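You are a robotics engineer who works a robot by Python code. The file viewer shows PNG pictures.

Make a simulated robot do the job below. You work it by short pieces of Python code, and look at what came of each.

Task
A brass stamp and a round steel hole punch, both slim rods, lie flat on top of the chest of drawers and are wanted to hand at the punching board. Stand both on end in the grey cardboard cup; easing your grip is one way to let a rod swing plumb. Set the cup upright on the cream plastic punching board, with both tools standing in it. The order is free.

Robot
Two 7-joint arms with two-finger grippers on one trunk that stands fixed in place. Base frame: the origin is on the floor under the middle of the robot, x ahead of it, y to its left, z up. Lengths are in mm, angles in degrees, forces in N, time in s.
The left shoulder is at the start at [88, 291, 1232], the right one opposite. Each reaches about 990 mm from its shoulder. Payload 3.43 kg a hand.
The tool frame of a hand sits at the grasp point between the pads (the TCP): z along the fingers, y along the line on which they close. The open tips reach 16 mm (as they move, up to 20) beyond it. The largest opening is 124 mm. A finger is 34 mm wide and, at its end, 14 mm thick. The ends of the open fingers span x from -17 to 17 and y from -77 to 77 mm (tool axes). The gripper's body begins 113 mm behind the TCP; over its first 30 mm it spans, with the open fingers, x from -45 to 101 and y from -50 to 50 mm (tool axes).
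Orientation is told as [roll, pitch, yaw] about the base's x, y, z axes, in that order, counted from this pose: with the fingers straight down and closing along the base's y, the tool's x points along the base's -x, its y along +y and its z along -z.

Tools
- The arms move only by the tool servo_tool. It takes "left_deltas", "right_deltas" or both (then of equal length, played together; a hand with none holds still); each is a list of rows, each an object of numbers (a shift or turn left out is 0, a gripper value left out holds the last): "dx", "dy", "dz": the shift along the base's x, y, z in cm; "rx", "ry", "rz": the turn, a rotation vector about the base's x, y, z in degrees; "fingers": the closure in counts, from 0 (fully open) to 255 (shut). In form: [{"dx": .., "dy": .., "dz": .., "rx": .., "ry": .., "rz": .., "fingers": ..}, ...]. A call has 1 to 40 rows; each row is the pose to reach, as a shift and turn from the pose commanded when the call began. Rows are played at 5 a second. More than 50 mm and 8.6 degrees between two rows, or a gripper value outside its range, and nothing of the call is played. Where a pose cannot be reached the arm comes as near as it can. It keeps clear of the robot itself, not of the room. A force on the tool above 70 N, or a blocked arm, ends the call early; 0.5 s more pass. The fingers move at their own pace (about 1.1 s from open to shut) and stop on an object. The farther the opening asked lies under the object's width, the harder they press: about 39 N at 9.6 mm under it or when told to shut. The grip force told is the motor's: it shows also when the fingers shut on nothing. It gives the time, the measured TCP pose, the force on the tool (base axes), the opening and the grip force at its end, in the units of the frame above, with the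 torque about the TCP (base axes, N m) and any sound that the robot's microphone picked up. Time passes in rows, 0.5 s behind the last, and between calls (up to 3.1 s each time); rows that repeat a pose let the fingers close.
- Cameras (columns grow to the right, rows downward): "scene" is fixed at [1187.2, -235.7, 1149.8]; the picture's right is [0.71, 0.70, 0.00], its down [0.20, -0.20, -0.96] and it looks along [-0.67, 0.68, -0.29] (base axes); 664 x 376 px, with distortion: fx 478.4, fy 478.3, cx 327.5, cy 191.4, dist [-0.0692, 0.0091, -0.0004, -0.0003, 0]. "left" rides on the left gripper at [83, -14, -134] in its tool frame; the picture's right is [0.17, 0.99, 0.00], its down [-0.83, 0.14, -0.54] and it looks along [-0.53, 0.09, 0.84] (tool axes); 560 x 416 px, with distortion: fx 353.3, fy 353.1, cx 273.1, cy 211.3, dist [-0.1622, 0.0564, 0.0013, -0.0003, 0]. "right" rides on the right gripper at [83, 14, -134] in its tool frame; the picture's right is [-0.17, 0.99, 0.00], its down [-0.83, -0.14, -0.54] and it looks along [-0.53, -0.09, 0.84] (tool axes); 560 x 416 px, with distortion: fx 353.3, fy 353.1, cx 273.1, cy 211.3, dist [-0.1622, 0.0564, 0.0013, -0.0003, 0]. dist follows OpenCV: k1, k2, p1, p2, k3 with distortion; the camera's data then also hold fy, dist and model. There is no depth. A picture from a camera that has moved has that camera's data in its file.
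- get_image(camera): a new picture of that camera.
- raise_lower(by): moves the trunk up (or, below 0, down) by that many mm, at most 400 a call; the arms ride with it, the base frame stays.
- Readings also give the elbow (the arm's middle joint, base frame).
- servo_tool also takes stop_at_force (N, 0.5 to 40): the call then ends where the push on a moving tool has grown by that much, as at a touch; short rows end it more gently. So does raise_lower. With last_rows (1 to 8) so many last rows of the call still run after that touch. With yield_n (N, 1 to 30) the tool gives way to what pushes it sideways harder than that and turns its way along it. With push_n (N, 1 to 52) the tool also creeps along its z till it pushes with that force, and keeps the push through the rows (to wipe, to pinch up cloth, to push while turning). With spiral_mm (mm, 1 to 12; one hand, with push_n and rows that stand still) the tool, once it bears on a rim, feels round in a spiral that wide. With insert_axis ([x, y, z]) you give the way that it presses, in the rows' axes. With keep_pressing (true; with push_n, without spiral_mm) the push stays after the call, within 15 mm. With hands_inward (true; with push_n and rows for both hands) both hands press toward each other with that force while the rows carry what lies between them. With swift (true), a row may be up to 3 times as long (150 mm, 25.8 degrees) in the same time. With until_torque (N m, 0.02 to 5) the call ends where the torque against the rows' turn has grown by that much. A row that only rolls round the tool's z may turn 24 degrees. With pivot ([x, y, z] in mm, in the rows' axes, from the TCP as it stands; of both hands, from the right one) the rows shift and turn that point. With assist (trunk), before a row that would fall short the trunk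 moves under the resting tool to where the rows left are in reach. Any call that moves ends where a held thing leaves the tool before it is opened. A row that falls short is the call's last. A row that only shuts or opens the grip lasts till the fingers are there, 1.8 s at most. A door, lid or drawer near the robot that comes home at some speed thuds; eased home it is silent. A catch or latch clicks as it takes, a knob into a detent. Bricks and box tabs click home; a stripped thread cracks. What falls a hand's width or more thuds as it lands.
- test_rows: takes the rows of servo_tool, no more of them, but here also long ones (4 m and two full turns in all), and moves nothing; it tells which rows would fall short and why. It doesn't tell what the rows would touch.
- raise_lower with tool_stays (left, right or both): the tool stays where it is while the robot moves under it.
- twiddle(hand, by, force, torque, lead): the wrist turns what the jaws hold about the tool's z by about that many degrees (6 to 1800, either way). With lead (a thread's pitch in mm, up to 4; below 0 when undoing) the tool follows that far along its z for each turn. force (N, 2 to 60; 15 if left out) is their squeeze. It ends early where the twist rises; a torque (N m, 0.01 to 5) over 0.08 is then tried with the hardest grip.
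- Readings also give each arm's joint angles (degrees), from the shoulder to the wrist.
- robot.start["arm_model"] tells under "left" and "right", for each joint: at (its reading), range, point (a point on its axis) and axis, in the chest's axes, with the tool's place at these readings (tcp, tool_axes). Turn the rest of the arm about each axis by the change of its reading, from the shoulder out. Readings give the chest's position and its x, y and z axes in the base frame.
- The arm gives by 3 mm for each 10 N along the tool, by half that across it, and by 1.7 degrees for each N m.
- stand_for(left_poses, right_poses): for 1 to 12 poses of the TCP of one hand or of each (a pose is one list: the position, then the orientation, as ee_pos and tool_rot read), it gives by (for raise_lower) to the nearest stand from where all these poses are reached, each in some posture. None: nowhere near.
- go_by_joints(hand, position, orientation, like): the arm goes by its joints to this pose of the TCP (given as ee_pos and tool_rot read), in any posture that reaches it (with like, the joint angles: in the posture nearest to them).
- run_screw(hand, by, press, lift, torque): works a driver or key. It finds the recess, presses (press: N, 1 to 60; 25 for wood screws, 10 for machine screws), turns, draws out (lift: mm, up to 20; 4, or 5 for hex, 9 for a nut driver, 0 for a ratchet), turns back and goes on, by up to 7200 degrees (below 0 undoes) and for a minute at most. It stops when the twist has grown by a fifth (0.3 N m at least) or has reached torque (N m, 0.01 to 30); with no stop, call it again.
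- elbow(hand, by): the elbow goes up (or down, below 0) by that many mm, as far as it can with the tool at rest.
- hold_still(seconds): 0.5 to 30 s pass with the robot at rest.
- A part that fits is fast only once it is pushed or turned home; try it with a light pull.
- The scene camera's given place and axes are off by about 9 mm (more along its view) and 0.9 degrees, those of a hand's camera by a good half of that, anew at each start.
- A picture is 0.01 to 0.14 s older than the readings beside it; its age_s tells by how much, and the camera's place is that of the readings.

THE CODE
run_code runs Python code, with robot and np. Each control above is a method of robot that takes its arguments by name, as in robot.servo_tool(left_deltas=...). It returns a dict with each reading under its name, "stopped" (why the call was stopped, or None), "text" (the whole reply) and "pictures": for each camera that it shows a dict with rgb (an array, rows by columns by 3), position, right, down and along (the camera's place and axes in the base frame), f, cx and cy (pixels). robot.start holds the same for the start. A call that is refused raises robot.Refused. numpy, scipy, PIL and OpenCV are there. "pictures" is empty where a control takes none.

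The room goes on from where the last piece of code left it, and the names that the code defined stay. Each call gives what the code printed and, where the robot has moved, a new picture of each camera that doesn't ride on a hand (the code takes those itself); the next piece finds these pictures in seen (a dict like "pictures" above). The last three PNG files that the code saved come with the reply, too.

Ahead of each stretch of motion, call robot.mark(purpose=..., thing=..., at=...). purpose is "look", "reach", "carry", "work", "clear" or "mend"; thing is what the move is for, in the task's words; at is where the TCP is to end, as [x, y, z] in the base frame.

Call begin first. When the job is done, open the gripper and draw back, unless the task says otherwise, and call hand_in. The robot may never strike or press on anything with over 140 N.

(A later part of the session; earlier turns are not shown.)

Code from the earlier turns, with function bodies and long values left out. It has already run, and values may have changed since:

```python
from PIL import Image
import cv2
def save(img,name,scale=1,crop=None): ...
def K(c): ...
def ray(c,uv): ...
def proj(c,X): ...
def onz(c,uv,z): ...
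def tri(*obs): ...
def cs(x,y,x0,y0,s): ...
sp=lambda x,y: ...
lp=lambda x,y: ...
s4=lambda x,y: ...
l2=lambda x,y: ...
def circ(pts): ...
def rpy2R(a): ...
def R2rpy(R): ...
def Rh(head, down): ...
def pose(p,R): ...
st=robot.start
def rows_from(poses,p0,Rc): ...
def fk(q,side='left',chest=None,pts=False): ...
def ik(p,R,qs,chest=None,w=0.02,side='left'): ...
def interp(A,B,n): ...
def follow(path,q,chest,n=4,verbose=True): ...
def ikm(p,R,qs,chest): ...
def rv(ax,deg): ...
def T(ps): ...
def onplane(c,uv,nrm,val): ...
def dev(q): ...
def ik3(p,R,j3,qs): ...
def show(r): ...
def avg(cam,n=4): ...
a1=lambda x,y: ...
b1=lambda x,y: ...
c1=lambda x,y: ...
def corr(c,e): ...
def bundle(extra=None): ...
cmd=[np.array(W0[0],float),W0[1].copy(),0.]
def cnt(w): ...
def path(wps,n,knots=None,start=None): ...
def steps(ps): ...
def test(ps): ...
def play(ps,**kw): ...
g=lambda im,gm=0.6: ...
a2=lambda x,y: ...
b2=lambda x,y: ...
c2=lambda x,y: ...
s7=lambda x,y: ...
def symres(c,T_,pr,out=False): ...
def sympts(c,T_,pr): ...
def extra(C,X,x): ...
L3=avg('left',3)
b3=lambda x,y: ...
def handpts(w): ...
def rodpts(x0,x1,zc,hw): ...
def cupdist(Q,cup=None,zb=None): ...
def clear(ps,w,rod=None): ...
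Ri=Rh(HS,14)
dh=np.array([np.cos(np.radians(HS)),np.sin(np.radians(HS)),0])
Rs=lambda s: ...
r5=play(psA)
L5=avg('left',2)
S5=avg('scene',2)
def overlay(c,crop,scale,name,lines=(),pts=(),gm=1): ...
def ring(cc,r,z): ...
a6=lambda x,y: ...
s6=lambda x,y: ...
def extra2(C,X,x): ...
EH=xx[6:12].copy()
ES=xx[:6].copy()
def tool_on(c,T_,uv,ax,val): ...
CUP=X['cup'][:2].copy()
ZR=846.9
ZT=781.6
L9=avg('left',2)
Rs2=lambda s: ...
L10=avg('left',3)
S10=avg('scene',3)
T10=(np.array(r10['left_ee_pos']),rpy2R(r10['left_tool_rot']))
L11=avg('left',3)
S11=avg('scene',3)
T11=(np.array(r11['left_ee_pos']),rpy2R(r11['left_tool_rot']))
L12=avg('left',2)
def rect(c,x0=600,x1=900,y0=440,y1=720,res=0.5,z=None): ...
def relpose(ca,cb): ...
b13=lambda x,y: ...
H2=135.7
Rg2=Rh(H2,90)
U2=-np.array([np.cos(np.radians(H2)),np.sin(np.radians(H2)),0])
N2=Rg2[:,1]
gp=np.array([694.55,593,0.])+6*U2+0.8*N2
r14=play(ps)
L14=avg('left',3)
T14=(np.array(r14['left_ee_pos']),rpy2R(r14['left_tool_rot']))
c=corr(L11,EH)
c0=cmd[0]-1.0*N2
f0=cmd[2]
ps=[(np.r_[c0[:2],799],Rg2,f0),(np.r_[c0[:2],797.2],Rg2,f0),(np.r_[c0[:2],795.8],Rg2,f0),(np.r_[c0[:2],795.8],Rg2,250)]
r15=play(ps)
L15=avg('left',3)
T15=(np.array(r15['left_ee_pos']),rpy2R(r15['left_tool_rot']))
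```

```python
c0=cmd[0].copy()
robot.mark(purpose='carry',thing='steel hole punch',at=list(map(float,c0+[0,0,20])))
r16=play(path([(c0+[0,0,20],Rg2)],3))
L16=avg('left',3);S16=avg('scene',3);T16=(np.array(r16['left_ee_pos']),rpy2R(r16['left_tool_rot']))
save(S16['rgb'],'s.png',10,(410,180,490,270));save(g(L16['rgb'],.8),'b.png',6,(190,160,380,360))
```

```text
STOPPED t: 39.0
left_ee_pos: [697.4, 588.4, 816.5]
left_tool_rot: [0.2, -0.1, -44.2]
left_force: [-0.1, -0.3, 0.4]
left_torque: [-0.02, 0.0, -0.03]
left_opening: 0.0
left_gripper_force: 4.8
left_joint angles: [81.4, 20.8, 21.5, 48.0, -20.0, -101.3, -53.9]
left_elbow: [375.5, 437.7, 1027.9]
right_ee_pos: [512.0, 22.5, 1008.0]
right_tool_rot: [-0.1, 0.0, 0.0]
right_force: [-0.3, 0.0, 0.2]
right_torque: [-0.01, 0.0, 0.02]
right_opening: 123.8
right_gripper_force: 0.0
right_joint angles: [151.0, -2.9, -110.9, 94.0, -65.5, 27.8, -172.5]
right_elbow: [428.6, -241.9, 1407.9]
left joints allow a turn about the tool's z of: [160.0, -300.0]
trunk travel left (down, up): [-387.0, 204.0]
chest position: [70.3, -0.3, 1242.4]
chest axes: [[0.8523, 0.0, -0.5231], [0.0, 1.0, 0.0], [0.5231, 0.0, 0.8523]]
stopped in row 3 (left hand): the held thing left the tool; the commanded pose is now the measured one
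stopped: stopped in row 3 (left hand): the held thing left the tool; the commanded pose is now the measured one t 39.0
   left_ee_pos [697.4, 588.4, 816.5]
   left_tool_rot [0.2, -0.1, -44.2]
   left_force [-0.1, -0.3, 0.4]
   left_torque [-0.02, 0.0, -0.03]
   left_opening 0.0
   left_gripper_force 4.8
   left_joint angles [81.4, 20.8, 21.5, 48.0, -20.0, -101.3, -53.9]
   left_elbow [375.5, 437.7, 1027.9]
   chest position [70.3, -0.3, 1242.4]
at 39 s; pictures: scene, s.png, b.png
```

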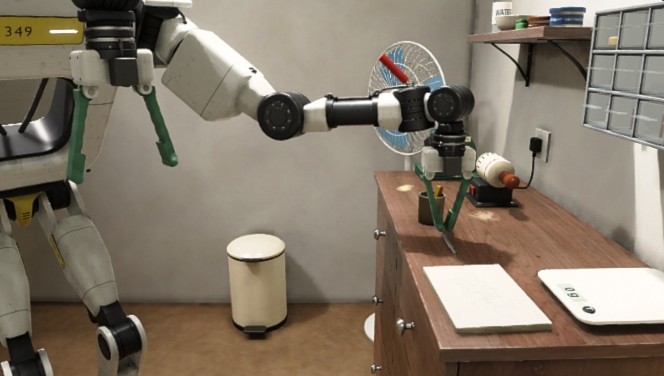

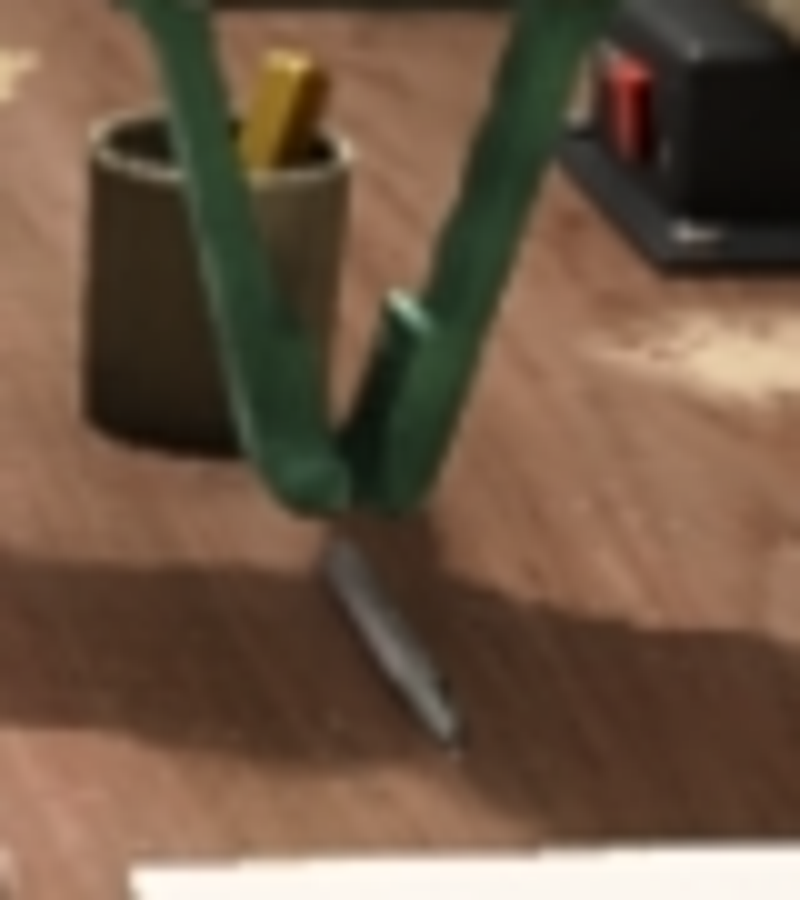

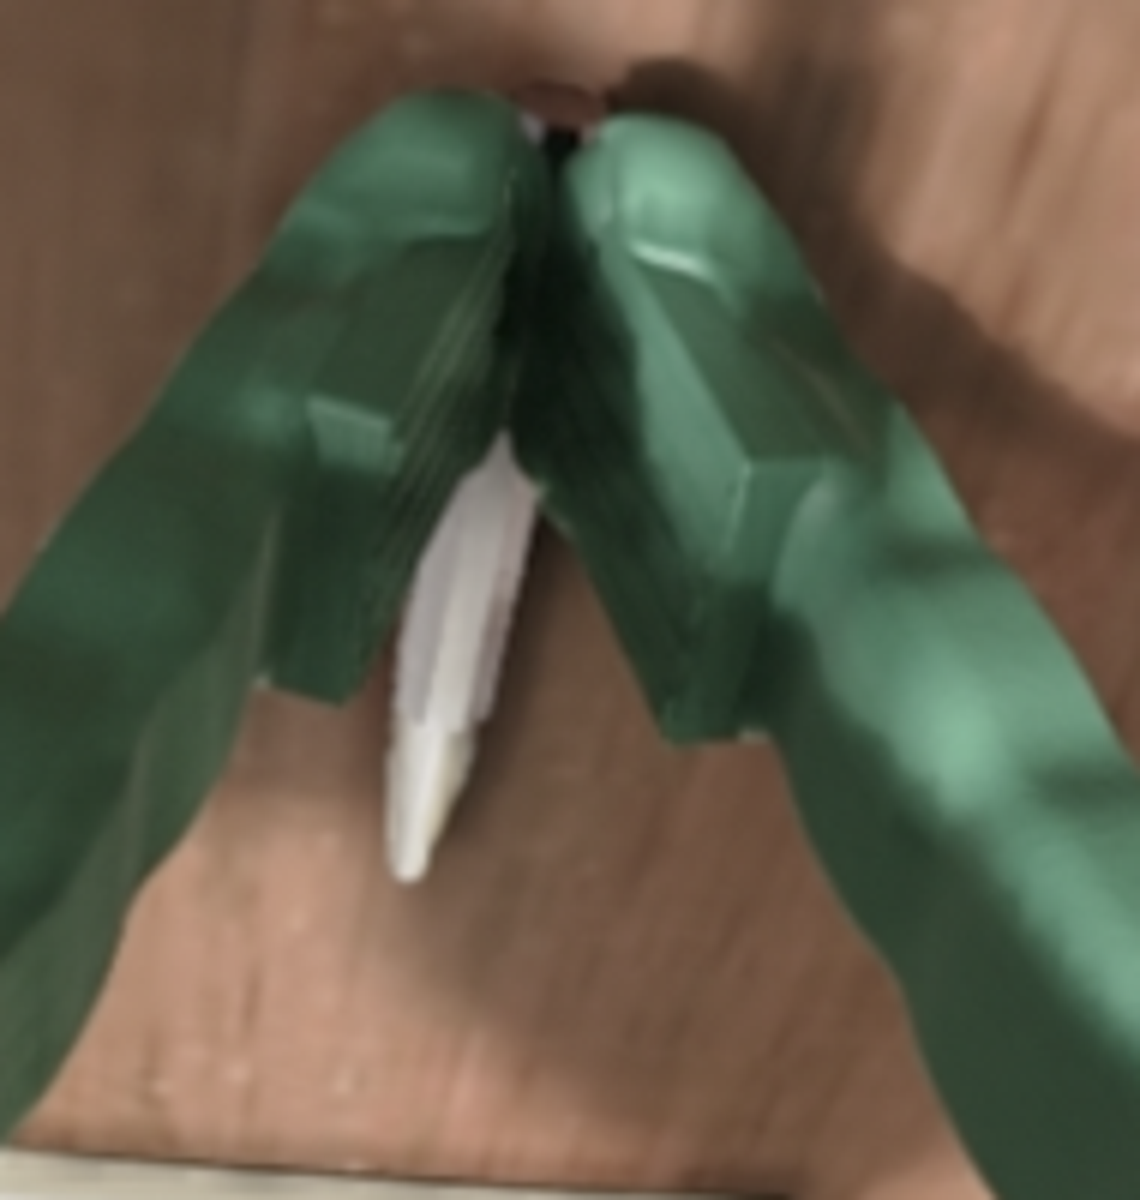

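```python
def tile(items,name):
    ims=[np.array(Image.fromarray(np.clip(g(c['rgb'],gm)*k,0,255).astype(np.uint8)).crop(cr).resize(((cr[2]-cr[0])*s,(cr[3]-cr[1])*s),Image.LANCZOS)) for c,cr,s,gm,k in items]
    Image.fromarray(np.hstack(ims)).save(name)
tile([(L3,(270,265,300,300),14,.6,1.6),(L11,(262,185,292,220),14,.6,2.2),(L15,(265,182,295,217),14,.6,2.2)],'a.png')
tile([(L14,(240,185,300,335),7,.8,1.1),(L15,(240,185,300,335),7,.8,1.1),(L12,(240,185,300,335),7,.8,1.1)],'b.png')
print({k:v for k,v in robot.get_image(camera='left').items() if k!='pictures'})
```

```text
{'stopped': None, 'text': 'taken', 'taken': ''}
at 39 s; pictures: a.png, b.png
```

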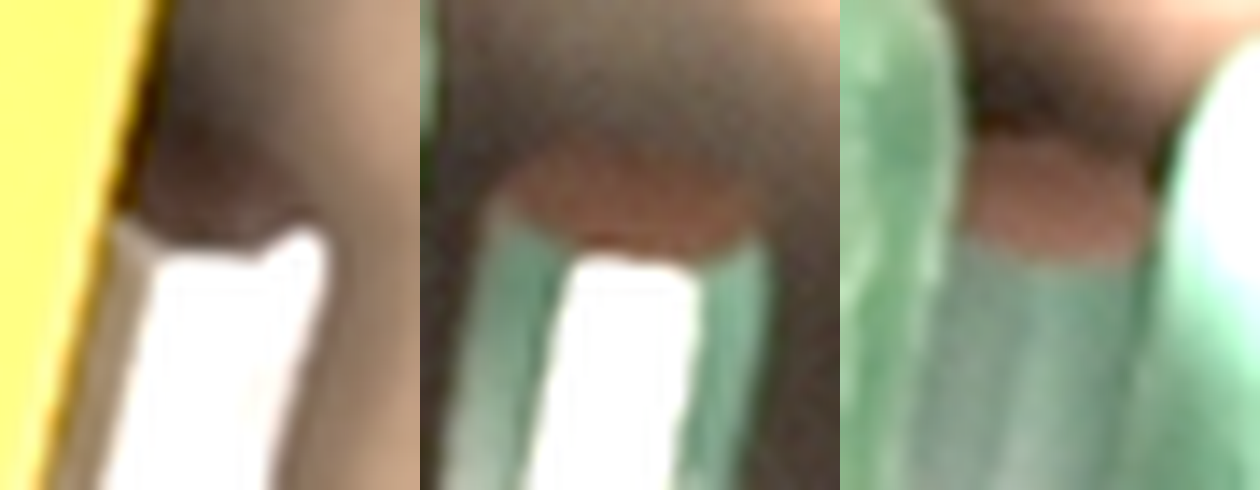

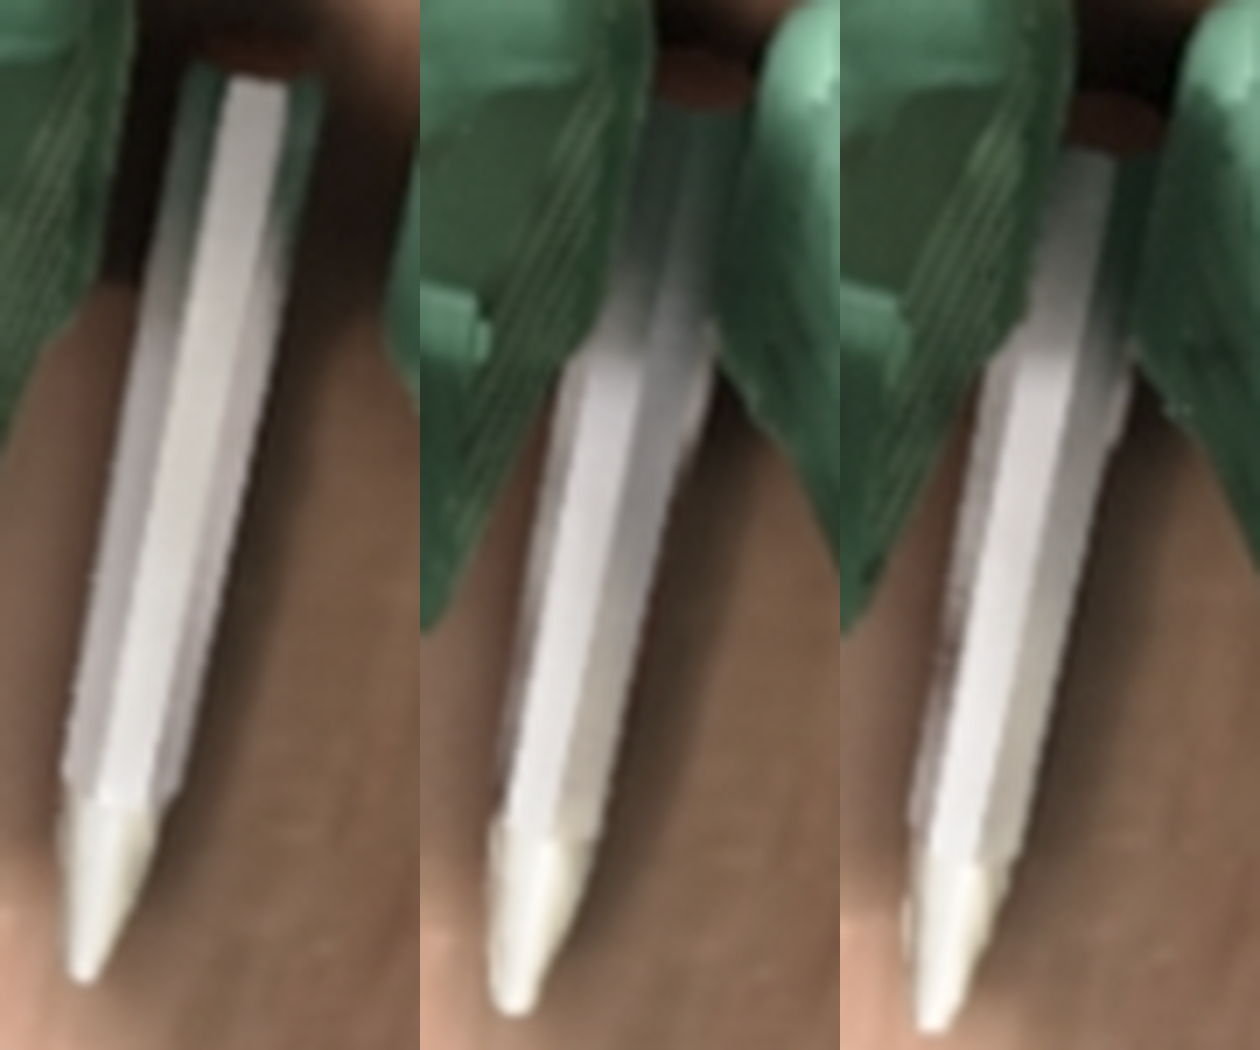

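```python
def ov(c,crop,scale,lines=(),gm=.75):
    im=np.array(Image.fromarray(g(c['rgb'],gm).astype(np.uint8)).crop(crop).resize(((crop[2]-crop[0])*scale,(crop[3]-crop[1])*scale),Image.LANCZOS))
    f=lambda Q:((proj(c,Q)+.5-crop[:2])*scale).round().astype(np.int32)
    for l,col in lines: cv2.polylines(im,[f(l)],False,col,1)
    return im
def tipmodel(T_,w,zc=10,r=7,x=-12):
    a=np.linspace(0,2*np.pi,30)
    return [(T_[0]+np.c_[x+0*a,s*(w/2+r)+r*np.cos(a),zc+r*np.sin(a)]@T_[1].T,(255,0,0)) for s in(-1,1)]
def sq(T_,x,zc,h): return (T_[0]+np.array([[x,-h,zc-h],[x,h,zc-h],[x,h,zc+h],[x,-h,zc+h],[x,-h,zc-h]])@T_[1].T,(0,128,255))
T5=(np.array(r5['left_ee_pos']),rpy2R(r5['left_tool_rot']))
S16=avg('scene',6)
A_=ov(corr(S5,ES),(420,200,456,236),16,tipmodel(T5,11.2)+[sq(T5,-69.4,16,5.8),sq(T5,-12,16,5.8)])
B_=ov(corr(S11,ES),(430,220,466,256),16,tipmodel((T11[0]-[0,0,1.2],T11[1]),18.2)+[sq((T11[0]-[0,0,1.2],T11[1]),-12,11.9,5)])
C_=ov(corr(S10,ES),(430,205,466,241),16,tipmodel(T10,26.1))
D_=ov(corr(S16,ES),(428,210,464,246),16,tipmodel(T16,0))
Image.fromarray(np.vstack([np.hstack([A_,B_]),np.hstack([C_,D_])])).save('a.png')
TR=(np.array(st['right_ee_pos']),rpy2R(st['right_tool_rot']))
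E_=ov(corr(S16,ES),(60,148,100,192),14,tipmodel(TR,124,9));F_=ov(corr(S16,ES),(148,130,188,174),14,tipmodel(TR,124,9)+tipmodel(TR,124,9,x=12))
Image.fromarray(np.hstack([E_,F_])).save('b.png')
```

```text
at 39 s; pictures: a.png, b.png
```

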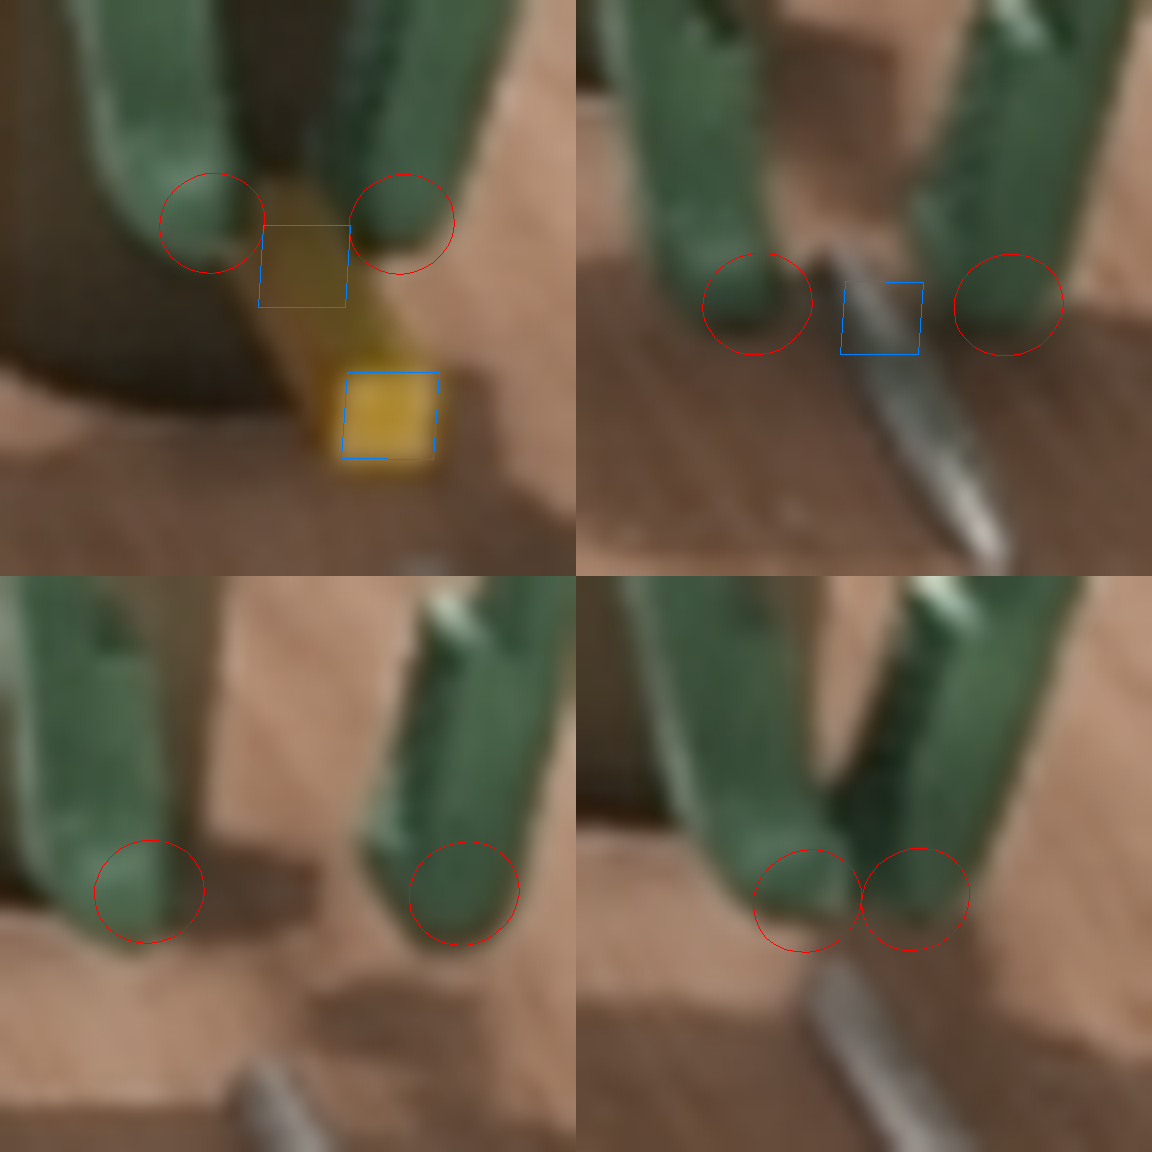

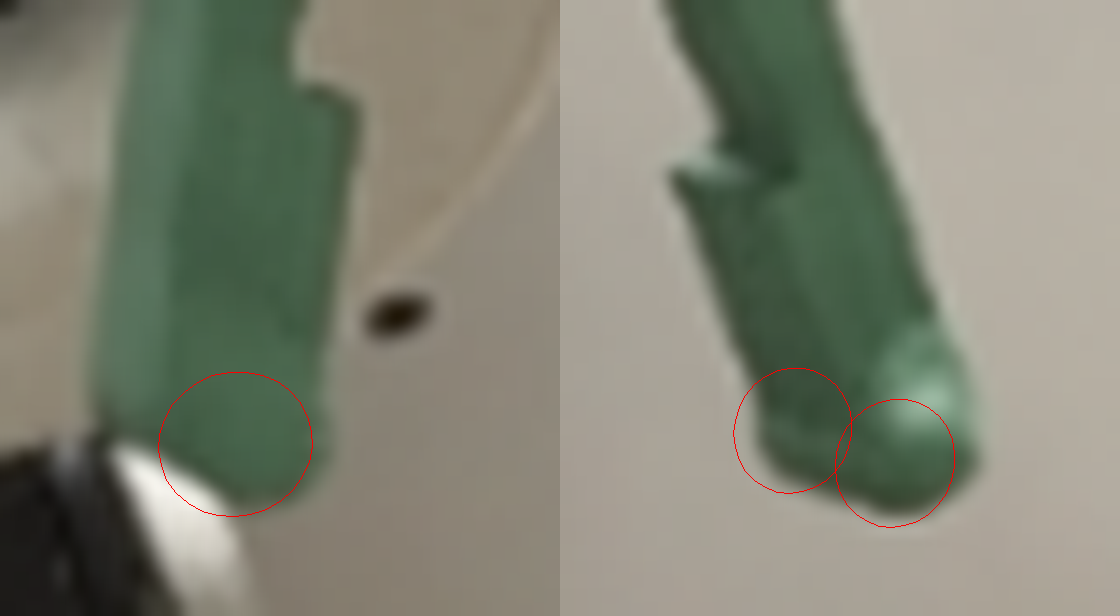

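```python
c=corr(L16,EH);zc=T16[0][2]-ZT-5
pp=np.array([tool_on(c,T16,b3(*q),2,zc) for q in [(506,98),(610,110),(392,708),(492,718),(406,880)]]);print(pp)
print('lip mid',[tool_on(c,T16,b3(*q),2,8) for q in [(556,175),(506,430)]])
e_=(pp[0]+pp[1])/2;t_=pp[4];ang=np.degrees(np.arctan2(e_[1]-t_[1],e_[0]-t_[0]));print(e_,ang)
Ew=T16[0]+T16[1]@(e_+[0,1.3,0]);Tw=T16[0]+T16[1]@(t_+[0,1.3,0]);H2=np.degrees(np.arctan2(*(Ew-Tw)[1::-1]));print(Ew,Tw,H2)
print(relpose(corr(L11,EH),c))
```

```text
[[  8.9  -3.7  29.9]
 [  9.2   5.4  29.9]
 [-63.1  -3.8  29.9]
 [-63.    6.8  29.9]
 [-89.1   1.2  29.9]]
lip mid [array([14., -1.,  8.]), array([-10.2,  -0.8,   8. ])]
[ 9.05  0.85 29.9 ] -0.2043141908207588
[692.52103077 596.28913486 786.59193737] [763.12970451 528.11340291 786.76446307] 136.00431326170226
(111, array([ 1.04, -0.53, -0.41]), array([-0.12, -0.04,  0.05]))
at 39 s; pictures: none, as the robot has not moved
```

```python
H2=135.9;Rg2=Rh(H2,90);U2=-Rg2[:,0];N2=Rg2[:,1]
gp=np.r_[Ew[:2],0]+8*U2-0.3*N2
f0=round(cnt(17))
ps=[(gp+[0,0,z],Rg2,f0) for z in (814.5,811,806.5,802.5,799.5)]
robot.mark(purpose='mend',thing='steel hole punch',at=list(map(float,gp+[0,0,796.5])))
r17=play(ps)
L17=avg('left',3);T17=(np.array(r17['left_ee_pos']),rpy2R(r17['left_tool_rot']))
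def toolview(cam,T_,z=10,x0=20,x1=-95,hw=16,s=10):
    c=corr(cam,EH);xs=np.arange(x0,x1,-1/s);ys=np.arange(-hw,hw,1/s)
    Y,X_=np.meshgrid(ys,xs);Q=T_[0]+np.c_[X_.ravel(),Y.ravel(),np.full(Y.size,z)]@T_[1].T
    uv=proj(c,Q).reshape(*Y.shape,2).astype(np.float32)
    im=np.clip(g(np.clip(cv2.remap(np.asarray(c['rgb'],np.float32),uv[...,0],uv[...,1],cv2.INTER_CUBIC),0,255),.55)*1.15,0,255).astype(np.uint8)
    for y in (-10,-5,0,5,10): im[::8,int((y+hw)*s)]=(255,0,0)
    return im
Image.fromarray(np.hstack([toolview(L14,T14),toolview(L15,T15),toolview(L17,T17),toolview(L5,T5)])).save('a.png')
```

```text
stopped: None t 40.3
   left_ee_pos [698.9, 590.9, 800.1]
   left_tool_rot [0.2, 0.0, -44.3]
   left_force [0.6, 0.4, 0.2]
   left_torque [0.02, -0.02, 0.0]
   left_opening 17.0
   left_gripper_force 0.2
   left_joint angles [81.4, 21.3, 20.5, 45.1, -19.6, -98.4, -54.0]
   left_elbow [380.2, 440.5, 1024.4]
   chest position [70.4, -0.3, 1242.4]
at 40 s; pictures: scene, a.png
```

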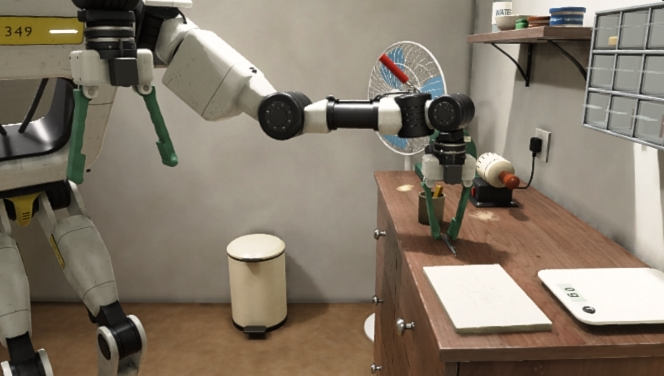

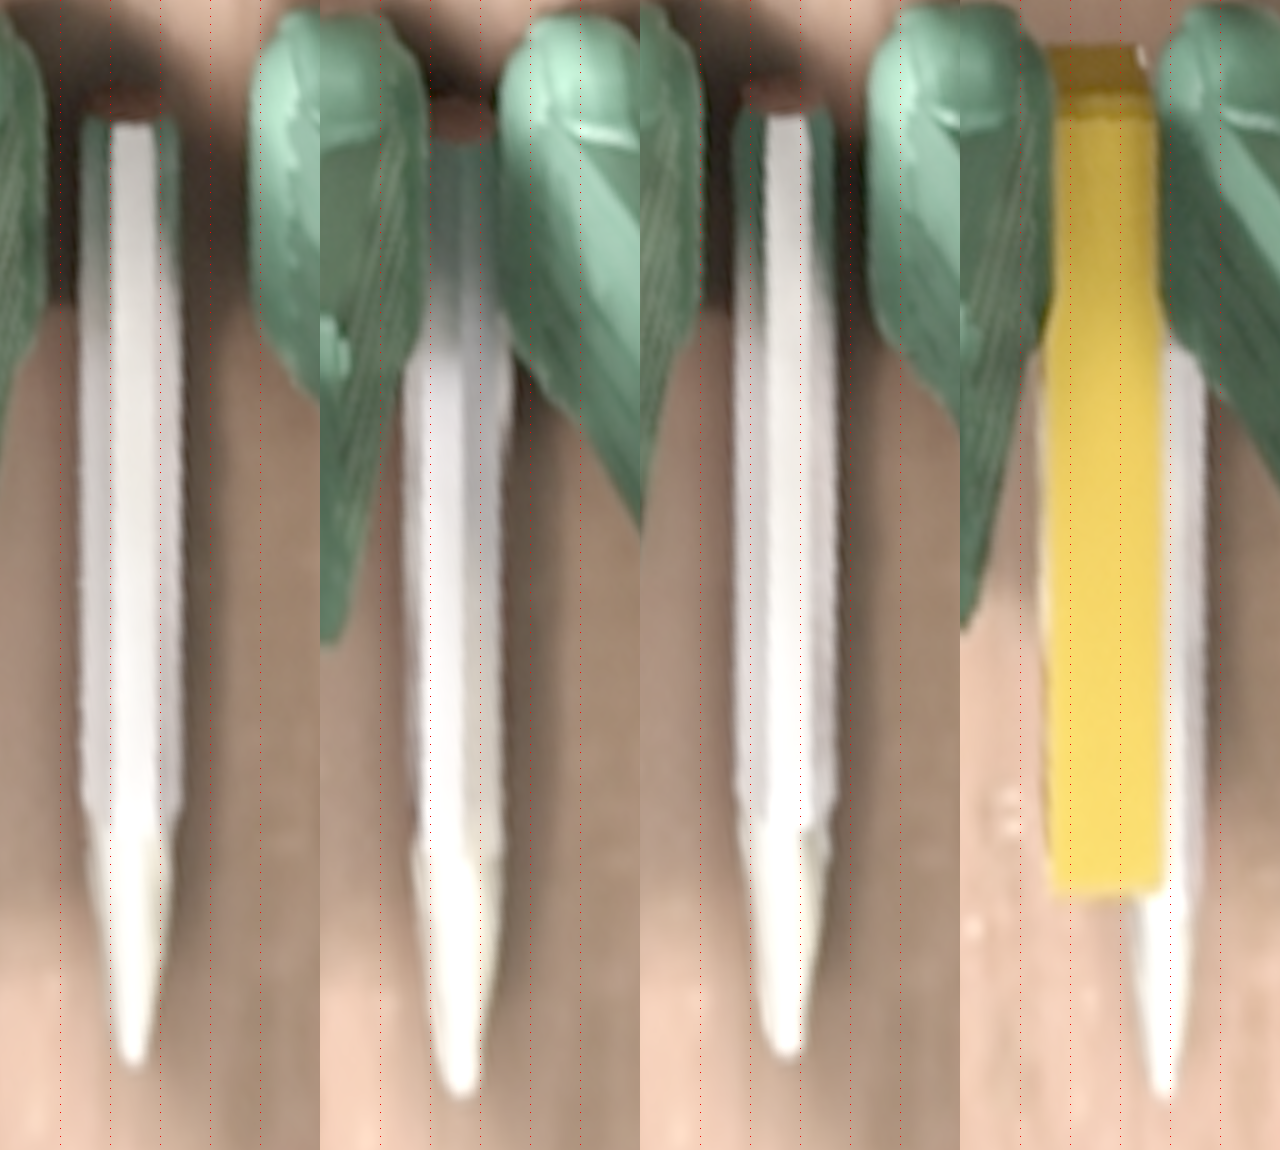

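```python
c0=cmd[0].copy()+0.3*N2
r=play([(np.r_[c0[:2],z],Rg2,cmd[2]) for z in (796.5,794,792)])
L18=avg('left',2);T18=(np.array(r['left_ee_pos']),rpy2R(r['left_tool_rot']))
print(relpose(corr(L11,EH),corr(L18,EH)))
Image.fromarray(np.hstack([toolview(L17,T17),toolview(L18,T18)])).save('a.png')
```

```text
stopped: None t 41.2
   left_ee_pos [700.3, 590.2, 797.5]
   left_tool_rot [0.2, -0.1, -44.2]
   left_force [-2.5, -0.9, 9.9]
   left_torque [-0.1, 0.13, -0.04]
   left_opening 17.0
   left_gripper_force 0.1
   left_joint angles [81.5, 21.5, 20.3, 44.3, -19.5, -97.7, -54.0]
   left_elbow [376.2, 441.3, 1027.0]
   chest position [71.5, -1.3, 1242.2]
(114, array([ 1.7 , -1.32, -0.32]), array([ 0.06, -0.07, -0.01]))
at 41 s; pictures: scene, a.png
```

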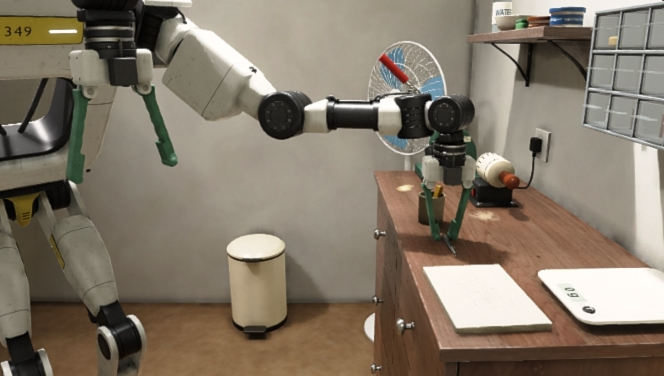

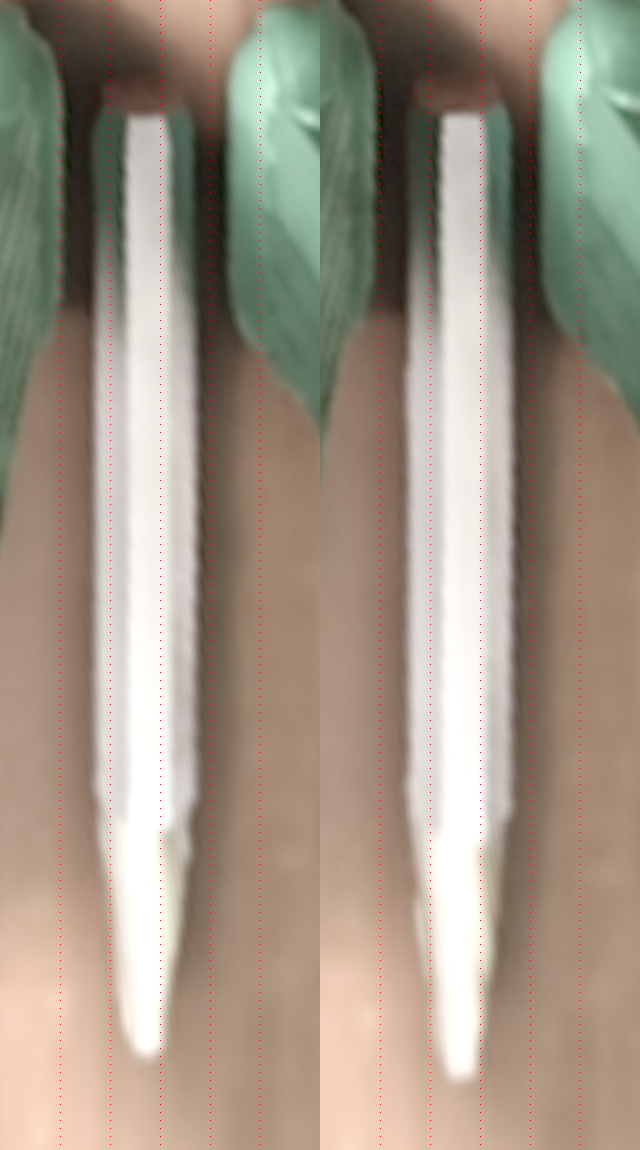

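```python
c0=cmd[0]-[0,0,1.0]
r19=play([(c0,Rg2,244),(c0,Rg2,244)])
L19=avg('left',3);S19=avg('scene',3);T19=(np.array(r19['left_ee_pos']),rpy2R(r19['left_tool_rot']))
print(relpose(corr(L11,EH),corr(L19,EH)))
Image.fromarray(np.hstack([toolview(L18,T18),toolview(L19,T19),toolview(L15,T15)])).save('a.png')
```

```text
stopped: None t 42.0
   left_ee_pos [698.2, 591.5, 797.0]
   left_tool_rot [0.3, -0.1, -44.2]
   left_force [-1.0, -3.2, 8.7]
   left_torque [-0.1, 0.05, 0.0]
   left_opening 9.0
   left_gripper_force 20.7
   left_joint angles [81.3, 21.4, 20.4, 44.5, -19.5, -97.7, -54.0]
   left_elbow [377.7, 441.6, 1025.5]
   chest position [71.6, -1.3, 1242.1]
(109, array([-0.65, -1.67,  0.22]), array([-0.01, -0.18, -0.03]))
at 42 s; pictures: scene, a.png
```

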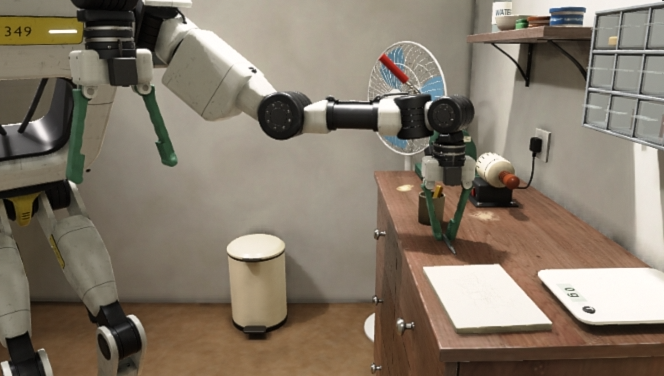

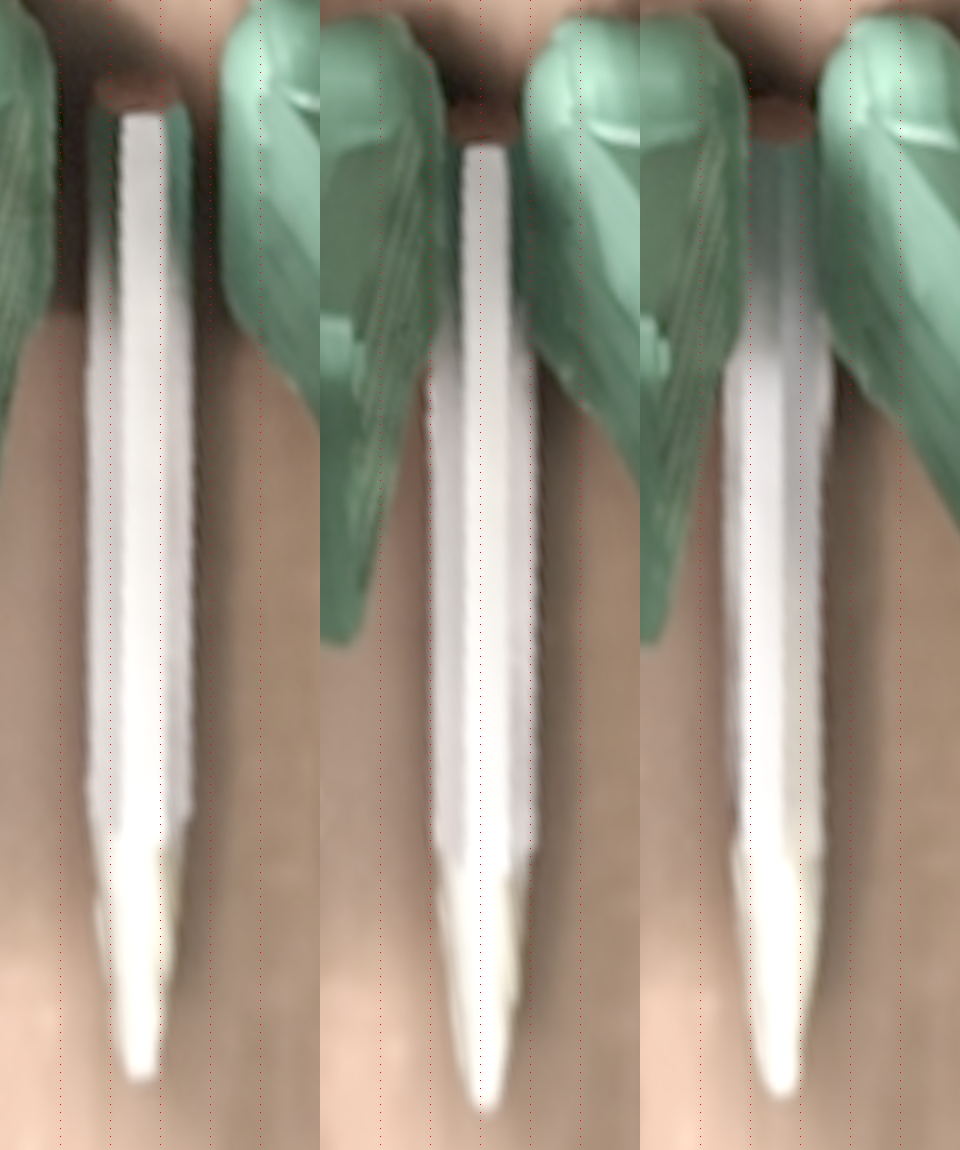

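```python
c0=cmd[0].copy()
robot.mark(purpose='carry',thing='steel hole punch',at=[float(c0[0]),float(c0[1]),815.])
r20=play([(np.r_[c0[:2],z],Rg2,cmd[2]) for z in (795,799,804,810,815)])
L20=avg('left',3);S20=avg('scene',3);T20=(np.array(r20['left_ee_pos']),rpy2R(r20['left_tool_rot']))
Image.fromarray(np.hstack([toolview(L19,T19),toolview(L20,T20)])).save('a.png');save(S20['rgb'],'s.png',10,(410,180,490,270))
```

```text
stopped: None t 43.4
   left_ee_pos [697.4, 591.5, 815.9]
   left_tool_rot [0.3, 0.0, -44.2]
   left_force [-0.5, -0.1, -0.1]
   left_torque [-0.02, 0.02, -0.01]
   left_opening 7.8
   left_gripper_force 16.3
   left_joint angles [81.6, 21.0, 21.3, 47.3, -20.1, -100.8, -53.8]
   left_elbow [380.7, 442.2, 1028.2]
   chest position [71.0, 0.2, 1242.3]
at 43 s; pictures: scene, a.png, s.png
```

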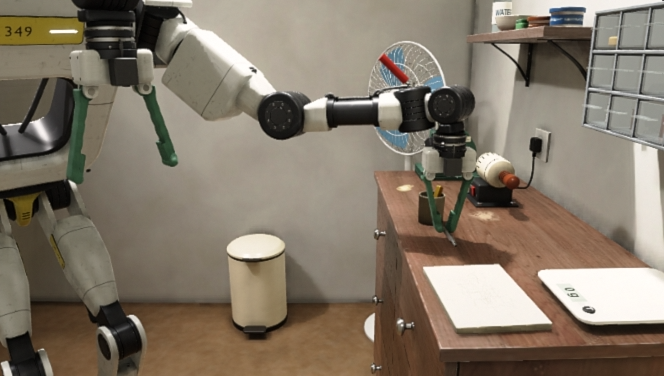

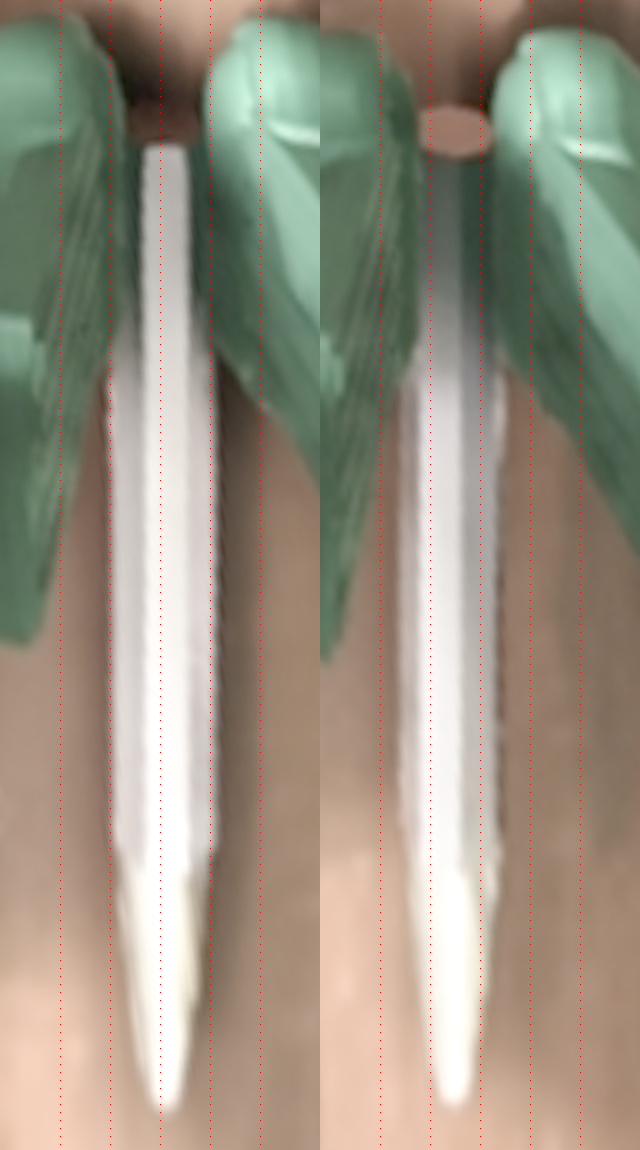

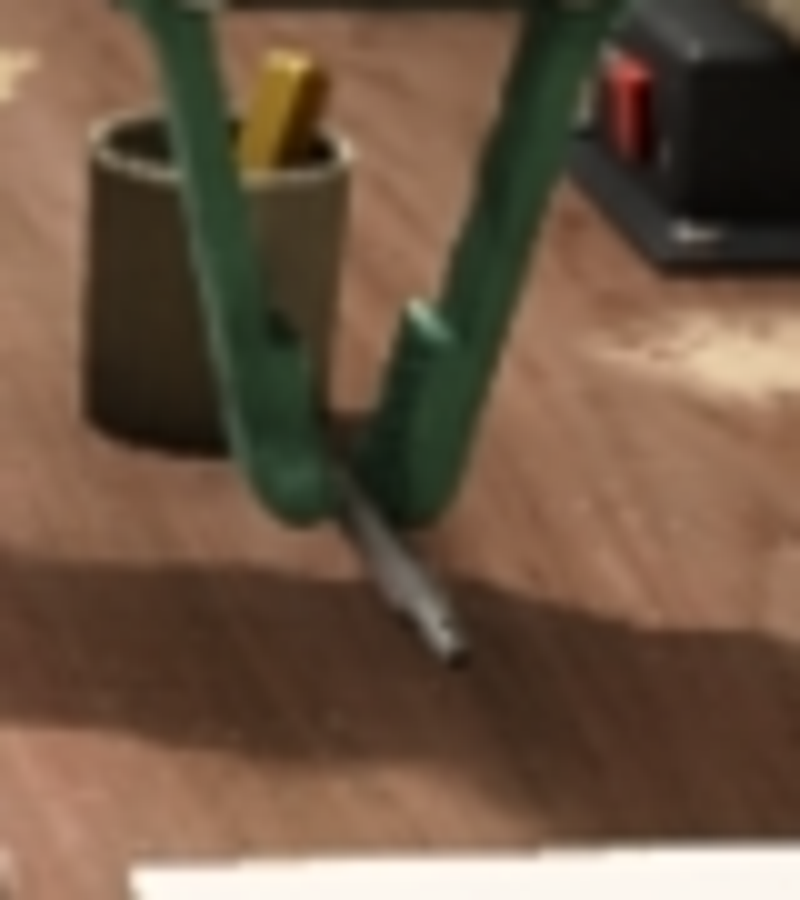

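```python
r21=robot.hold_still(seconds=2.0);show(r21)
L21=avg('left',3);S21=avg('scene',3);T21=(np.array(r21['left_ee_pos']),rpy2R(r21['left_tool_rot']))
tile([(L19,(240,175,310,340),6,.7,1.1),(L20,(240,175,310,340),6,.7,1.1),(L21,(240,175,310,340),6,.7,1.1)],'a.png')
tile([(S20,(425,205,470,260),12,.8,1.),(S21,(425,205,470,260),12,.8,1.)],'s.png')
```

```text
stopped: None t 45.4
   left_ee_pos [697.4, 591.6, 815.7]
   left_tool_rot [0.3, 0.0, -44.2]
   left_force [-0.3, 0.0, -1.4]
   left_torque [-0.01, 0.02, 0.0]
   left_opening 7.8
   left_gripper_force 16.6
   left_joint angles [81.6, 21.0, 21.2, 47.3, -20.1, -100.8, -53.8]
   left_elbow [380.7, 442.2, 1028.2]
   chest position [71.1, 0.2, 1242.3]
at 45 s; pictures: scene, a.png, s.png
```

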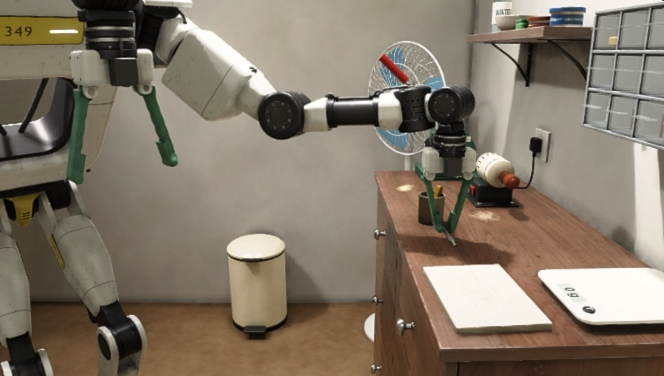

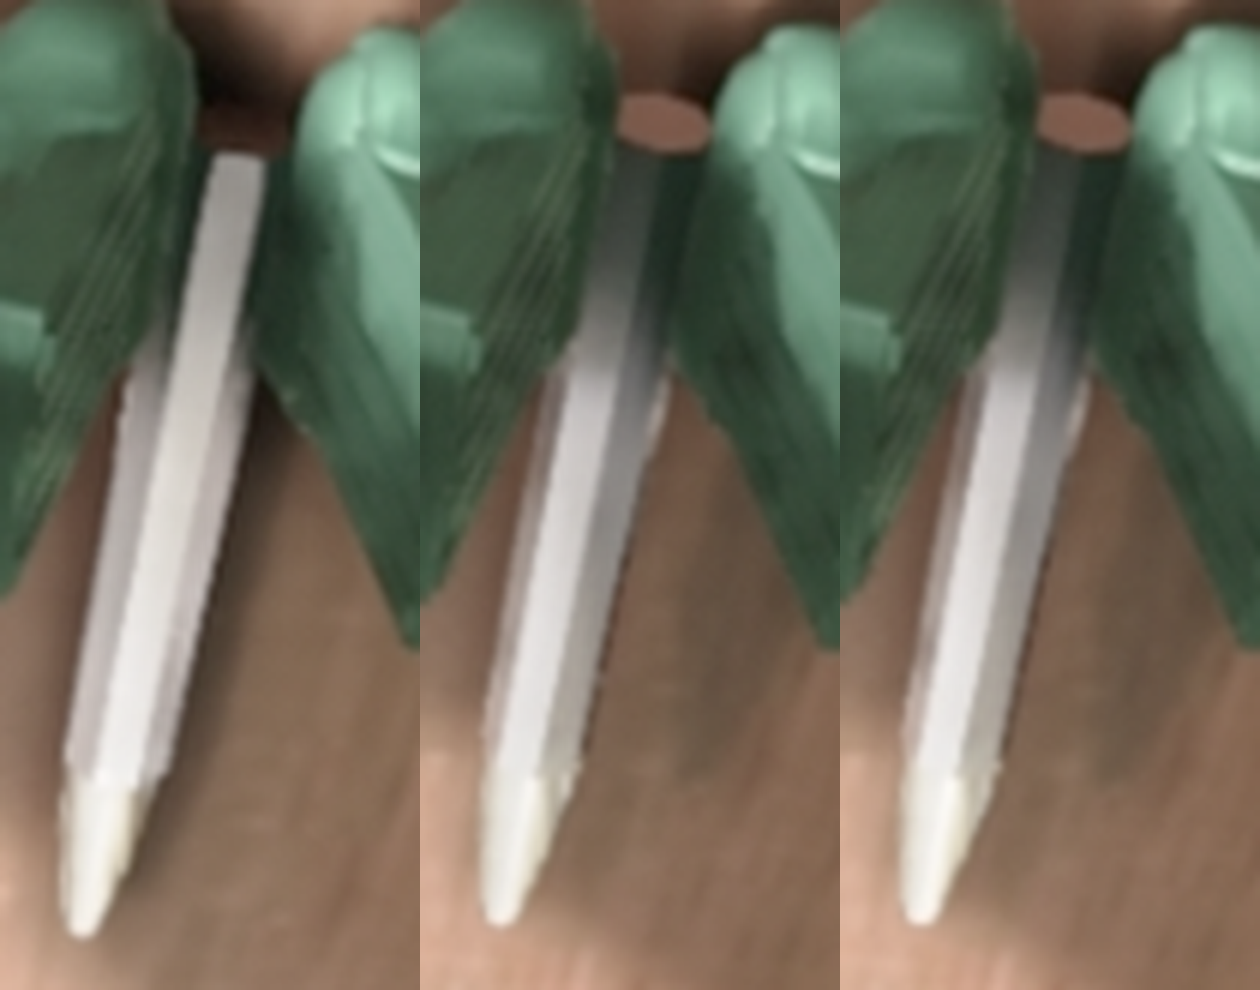

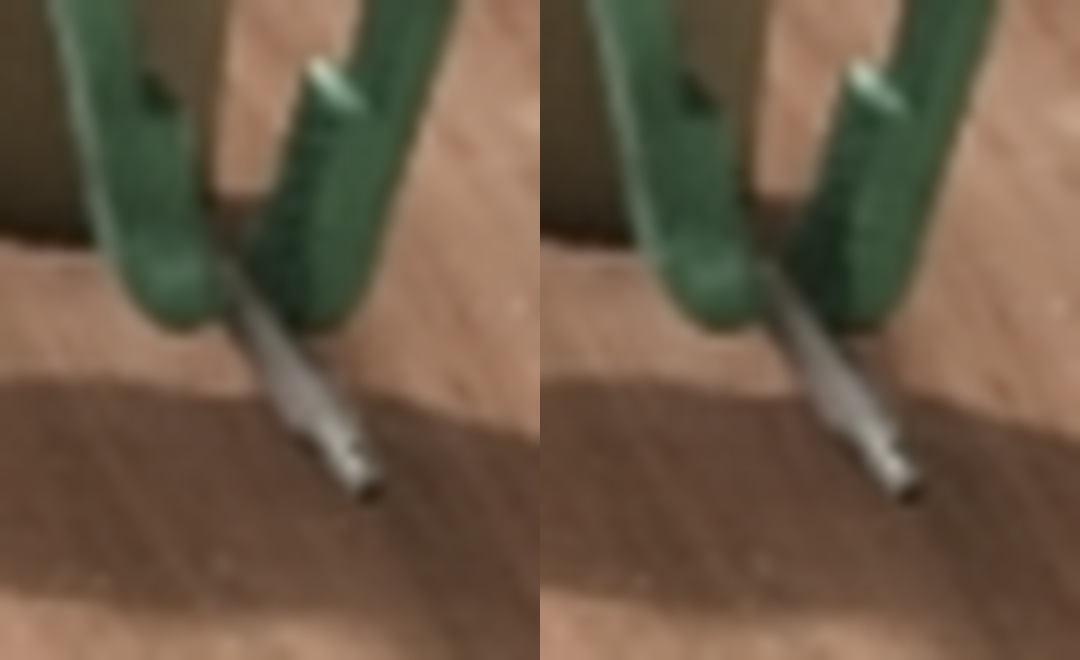

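```python
tipw,e=tri((corr(L21,EH),cs(921-840,920,240,175,6)),(corr(S21,ES),cs(909-540,489,425,205,12)));ptip=T21[1].T@(tipw-T21[0]);print('tip',ptip,e)
print('end',tool_on(corr(L21,EH),T21,cs(1082-840,122,240,175,6),2,10))
sttop,e=tri((corr(L9,EH),cs(441,238,170,120,4)),(corr(S21,ES),cs(298,62,410,180,10)));print('stamp top',sttop,e)
# cup now
l9=lambda x,y:cs(x,y,170,120,4)
rim10=[l2(*q) for q in [(455,3),(500,38),(550,57),(600,62),(650,56),(700,35),(741,3)]]
print(circ([onz(corr(L10,EH),q,ZR) for q in rim10]+[onz(corr(L9,EH),l9(*q),ZR) for q in [(282,650),(350,684),(440,698),(520,680),(570,648),(490,320),(378,308)]]),CUP)
nh=Ri[:,1]*-1;print(nh,(sttop[:2]-CUP)@dh[:2],(sttop[:2]-CUP)@nh[:2])
overlay(corr(S21,ES),(400,170,470,235),12,'b.png',[ring(CUP,30,ZR),ring(CUP,27.5,ZT)]);save(L21['rgb'],'l.png',2)
```

```text
tip [-91.3374436   -2.1841895   11.48872115] [0.1, 0.1]
end [ 7.1 -2.6 10. ]
stamp top [620.1 686.7 862.9] [0.7, 0.7]
(array([616.5, 662. ]), np.float64(29.9), array([-0.8, -0.3, -0. ,  0.1,  0.3,  0.4,  0.3,  0.3,  0.7,  0.7, -0.2,
       -1.2,  0.6, -0.9])) [616.75526351 661.33526997]
[-9.84807753e-01  1.73648178e-01  6.93889390e-18] 25.56019018700889 1.1106167165195757
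at 45 s; pictures: b.png, l.png
```

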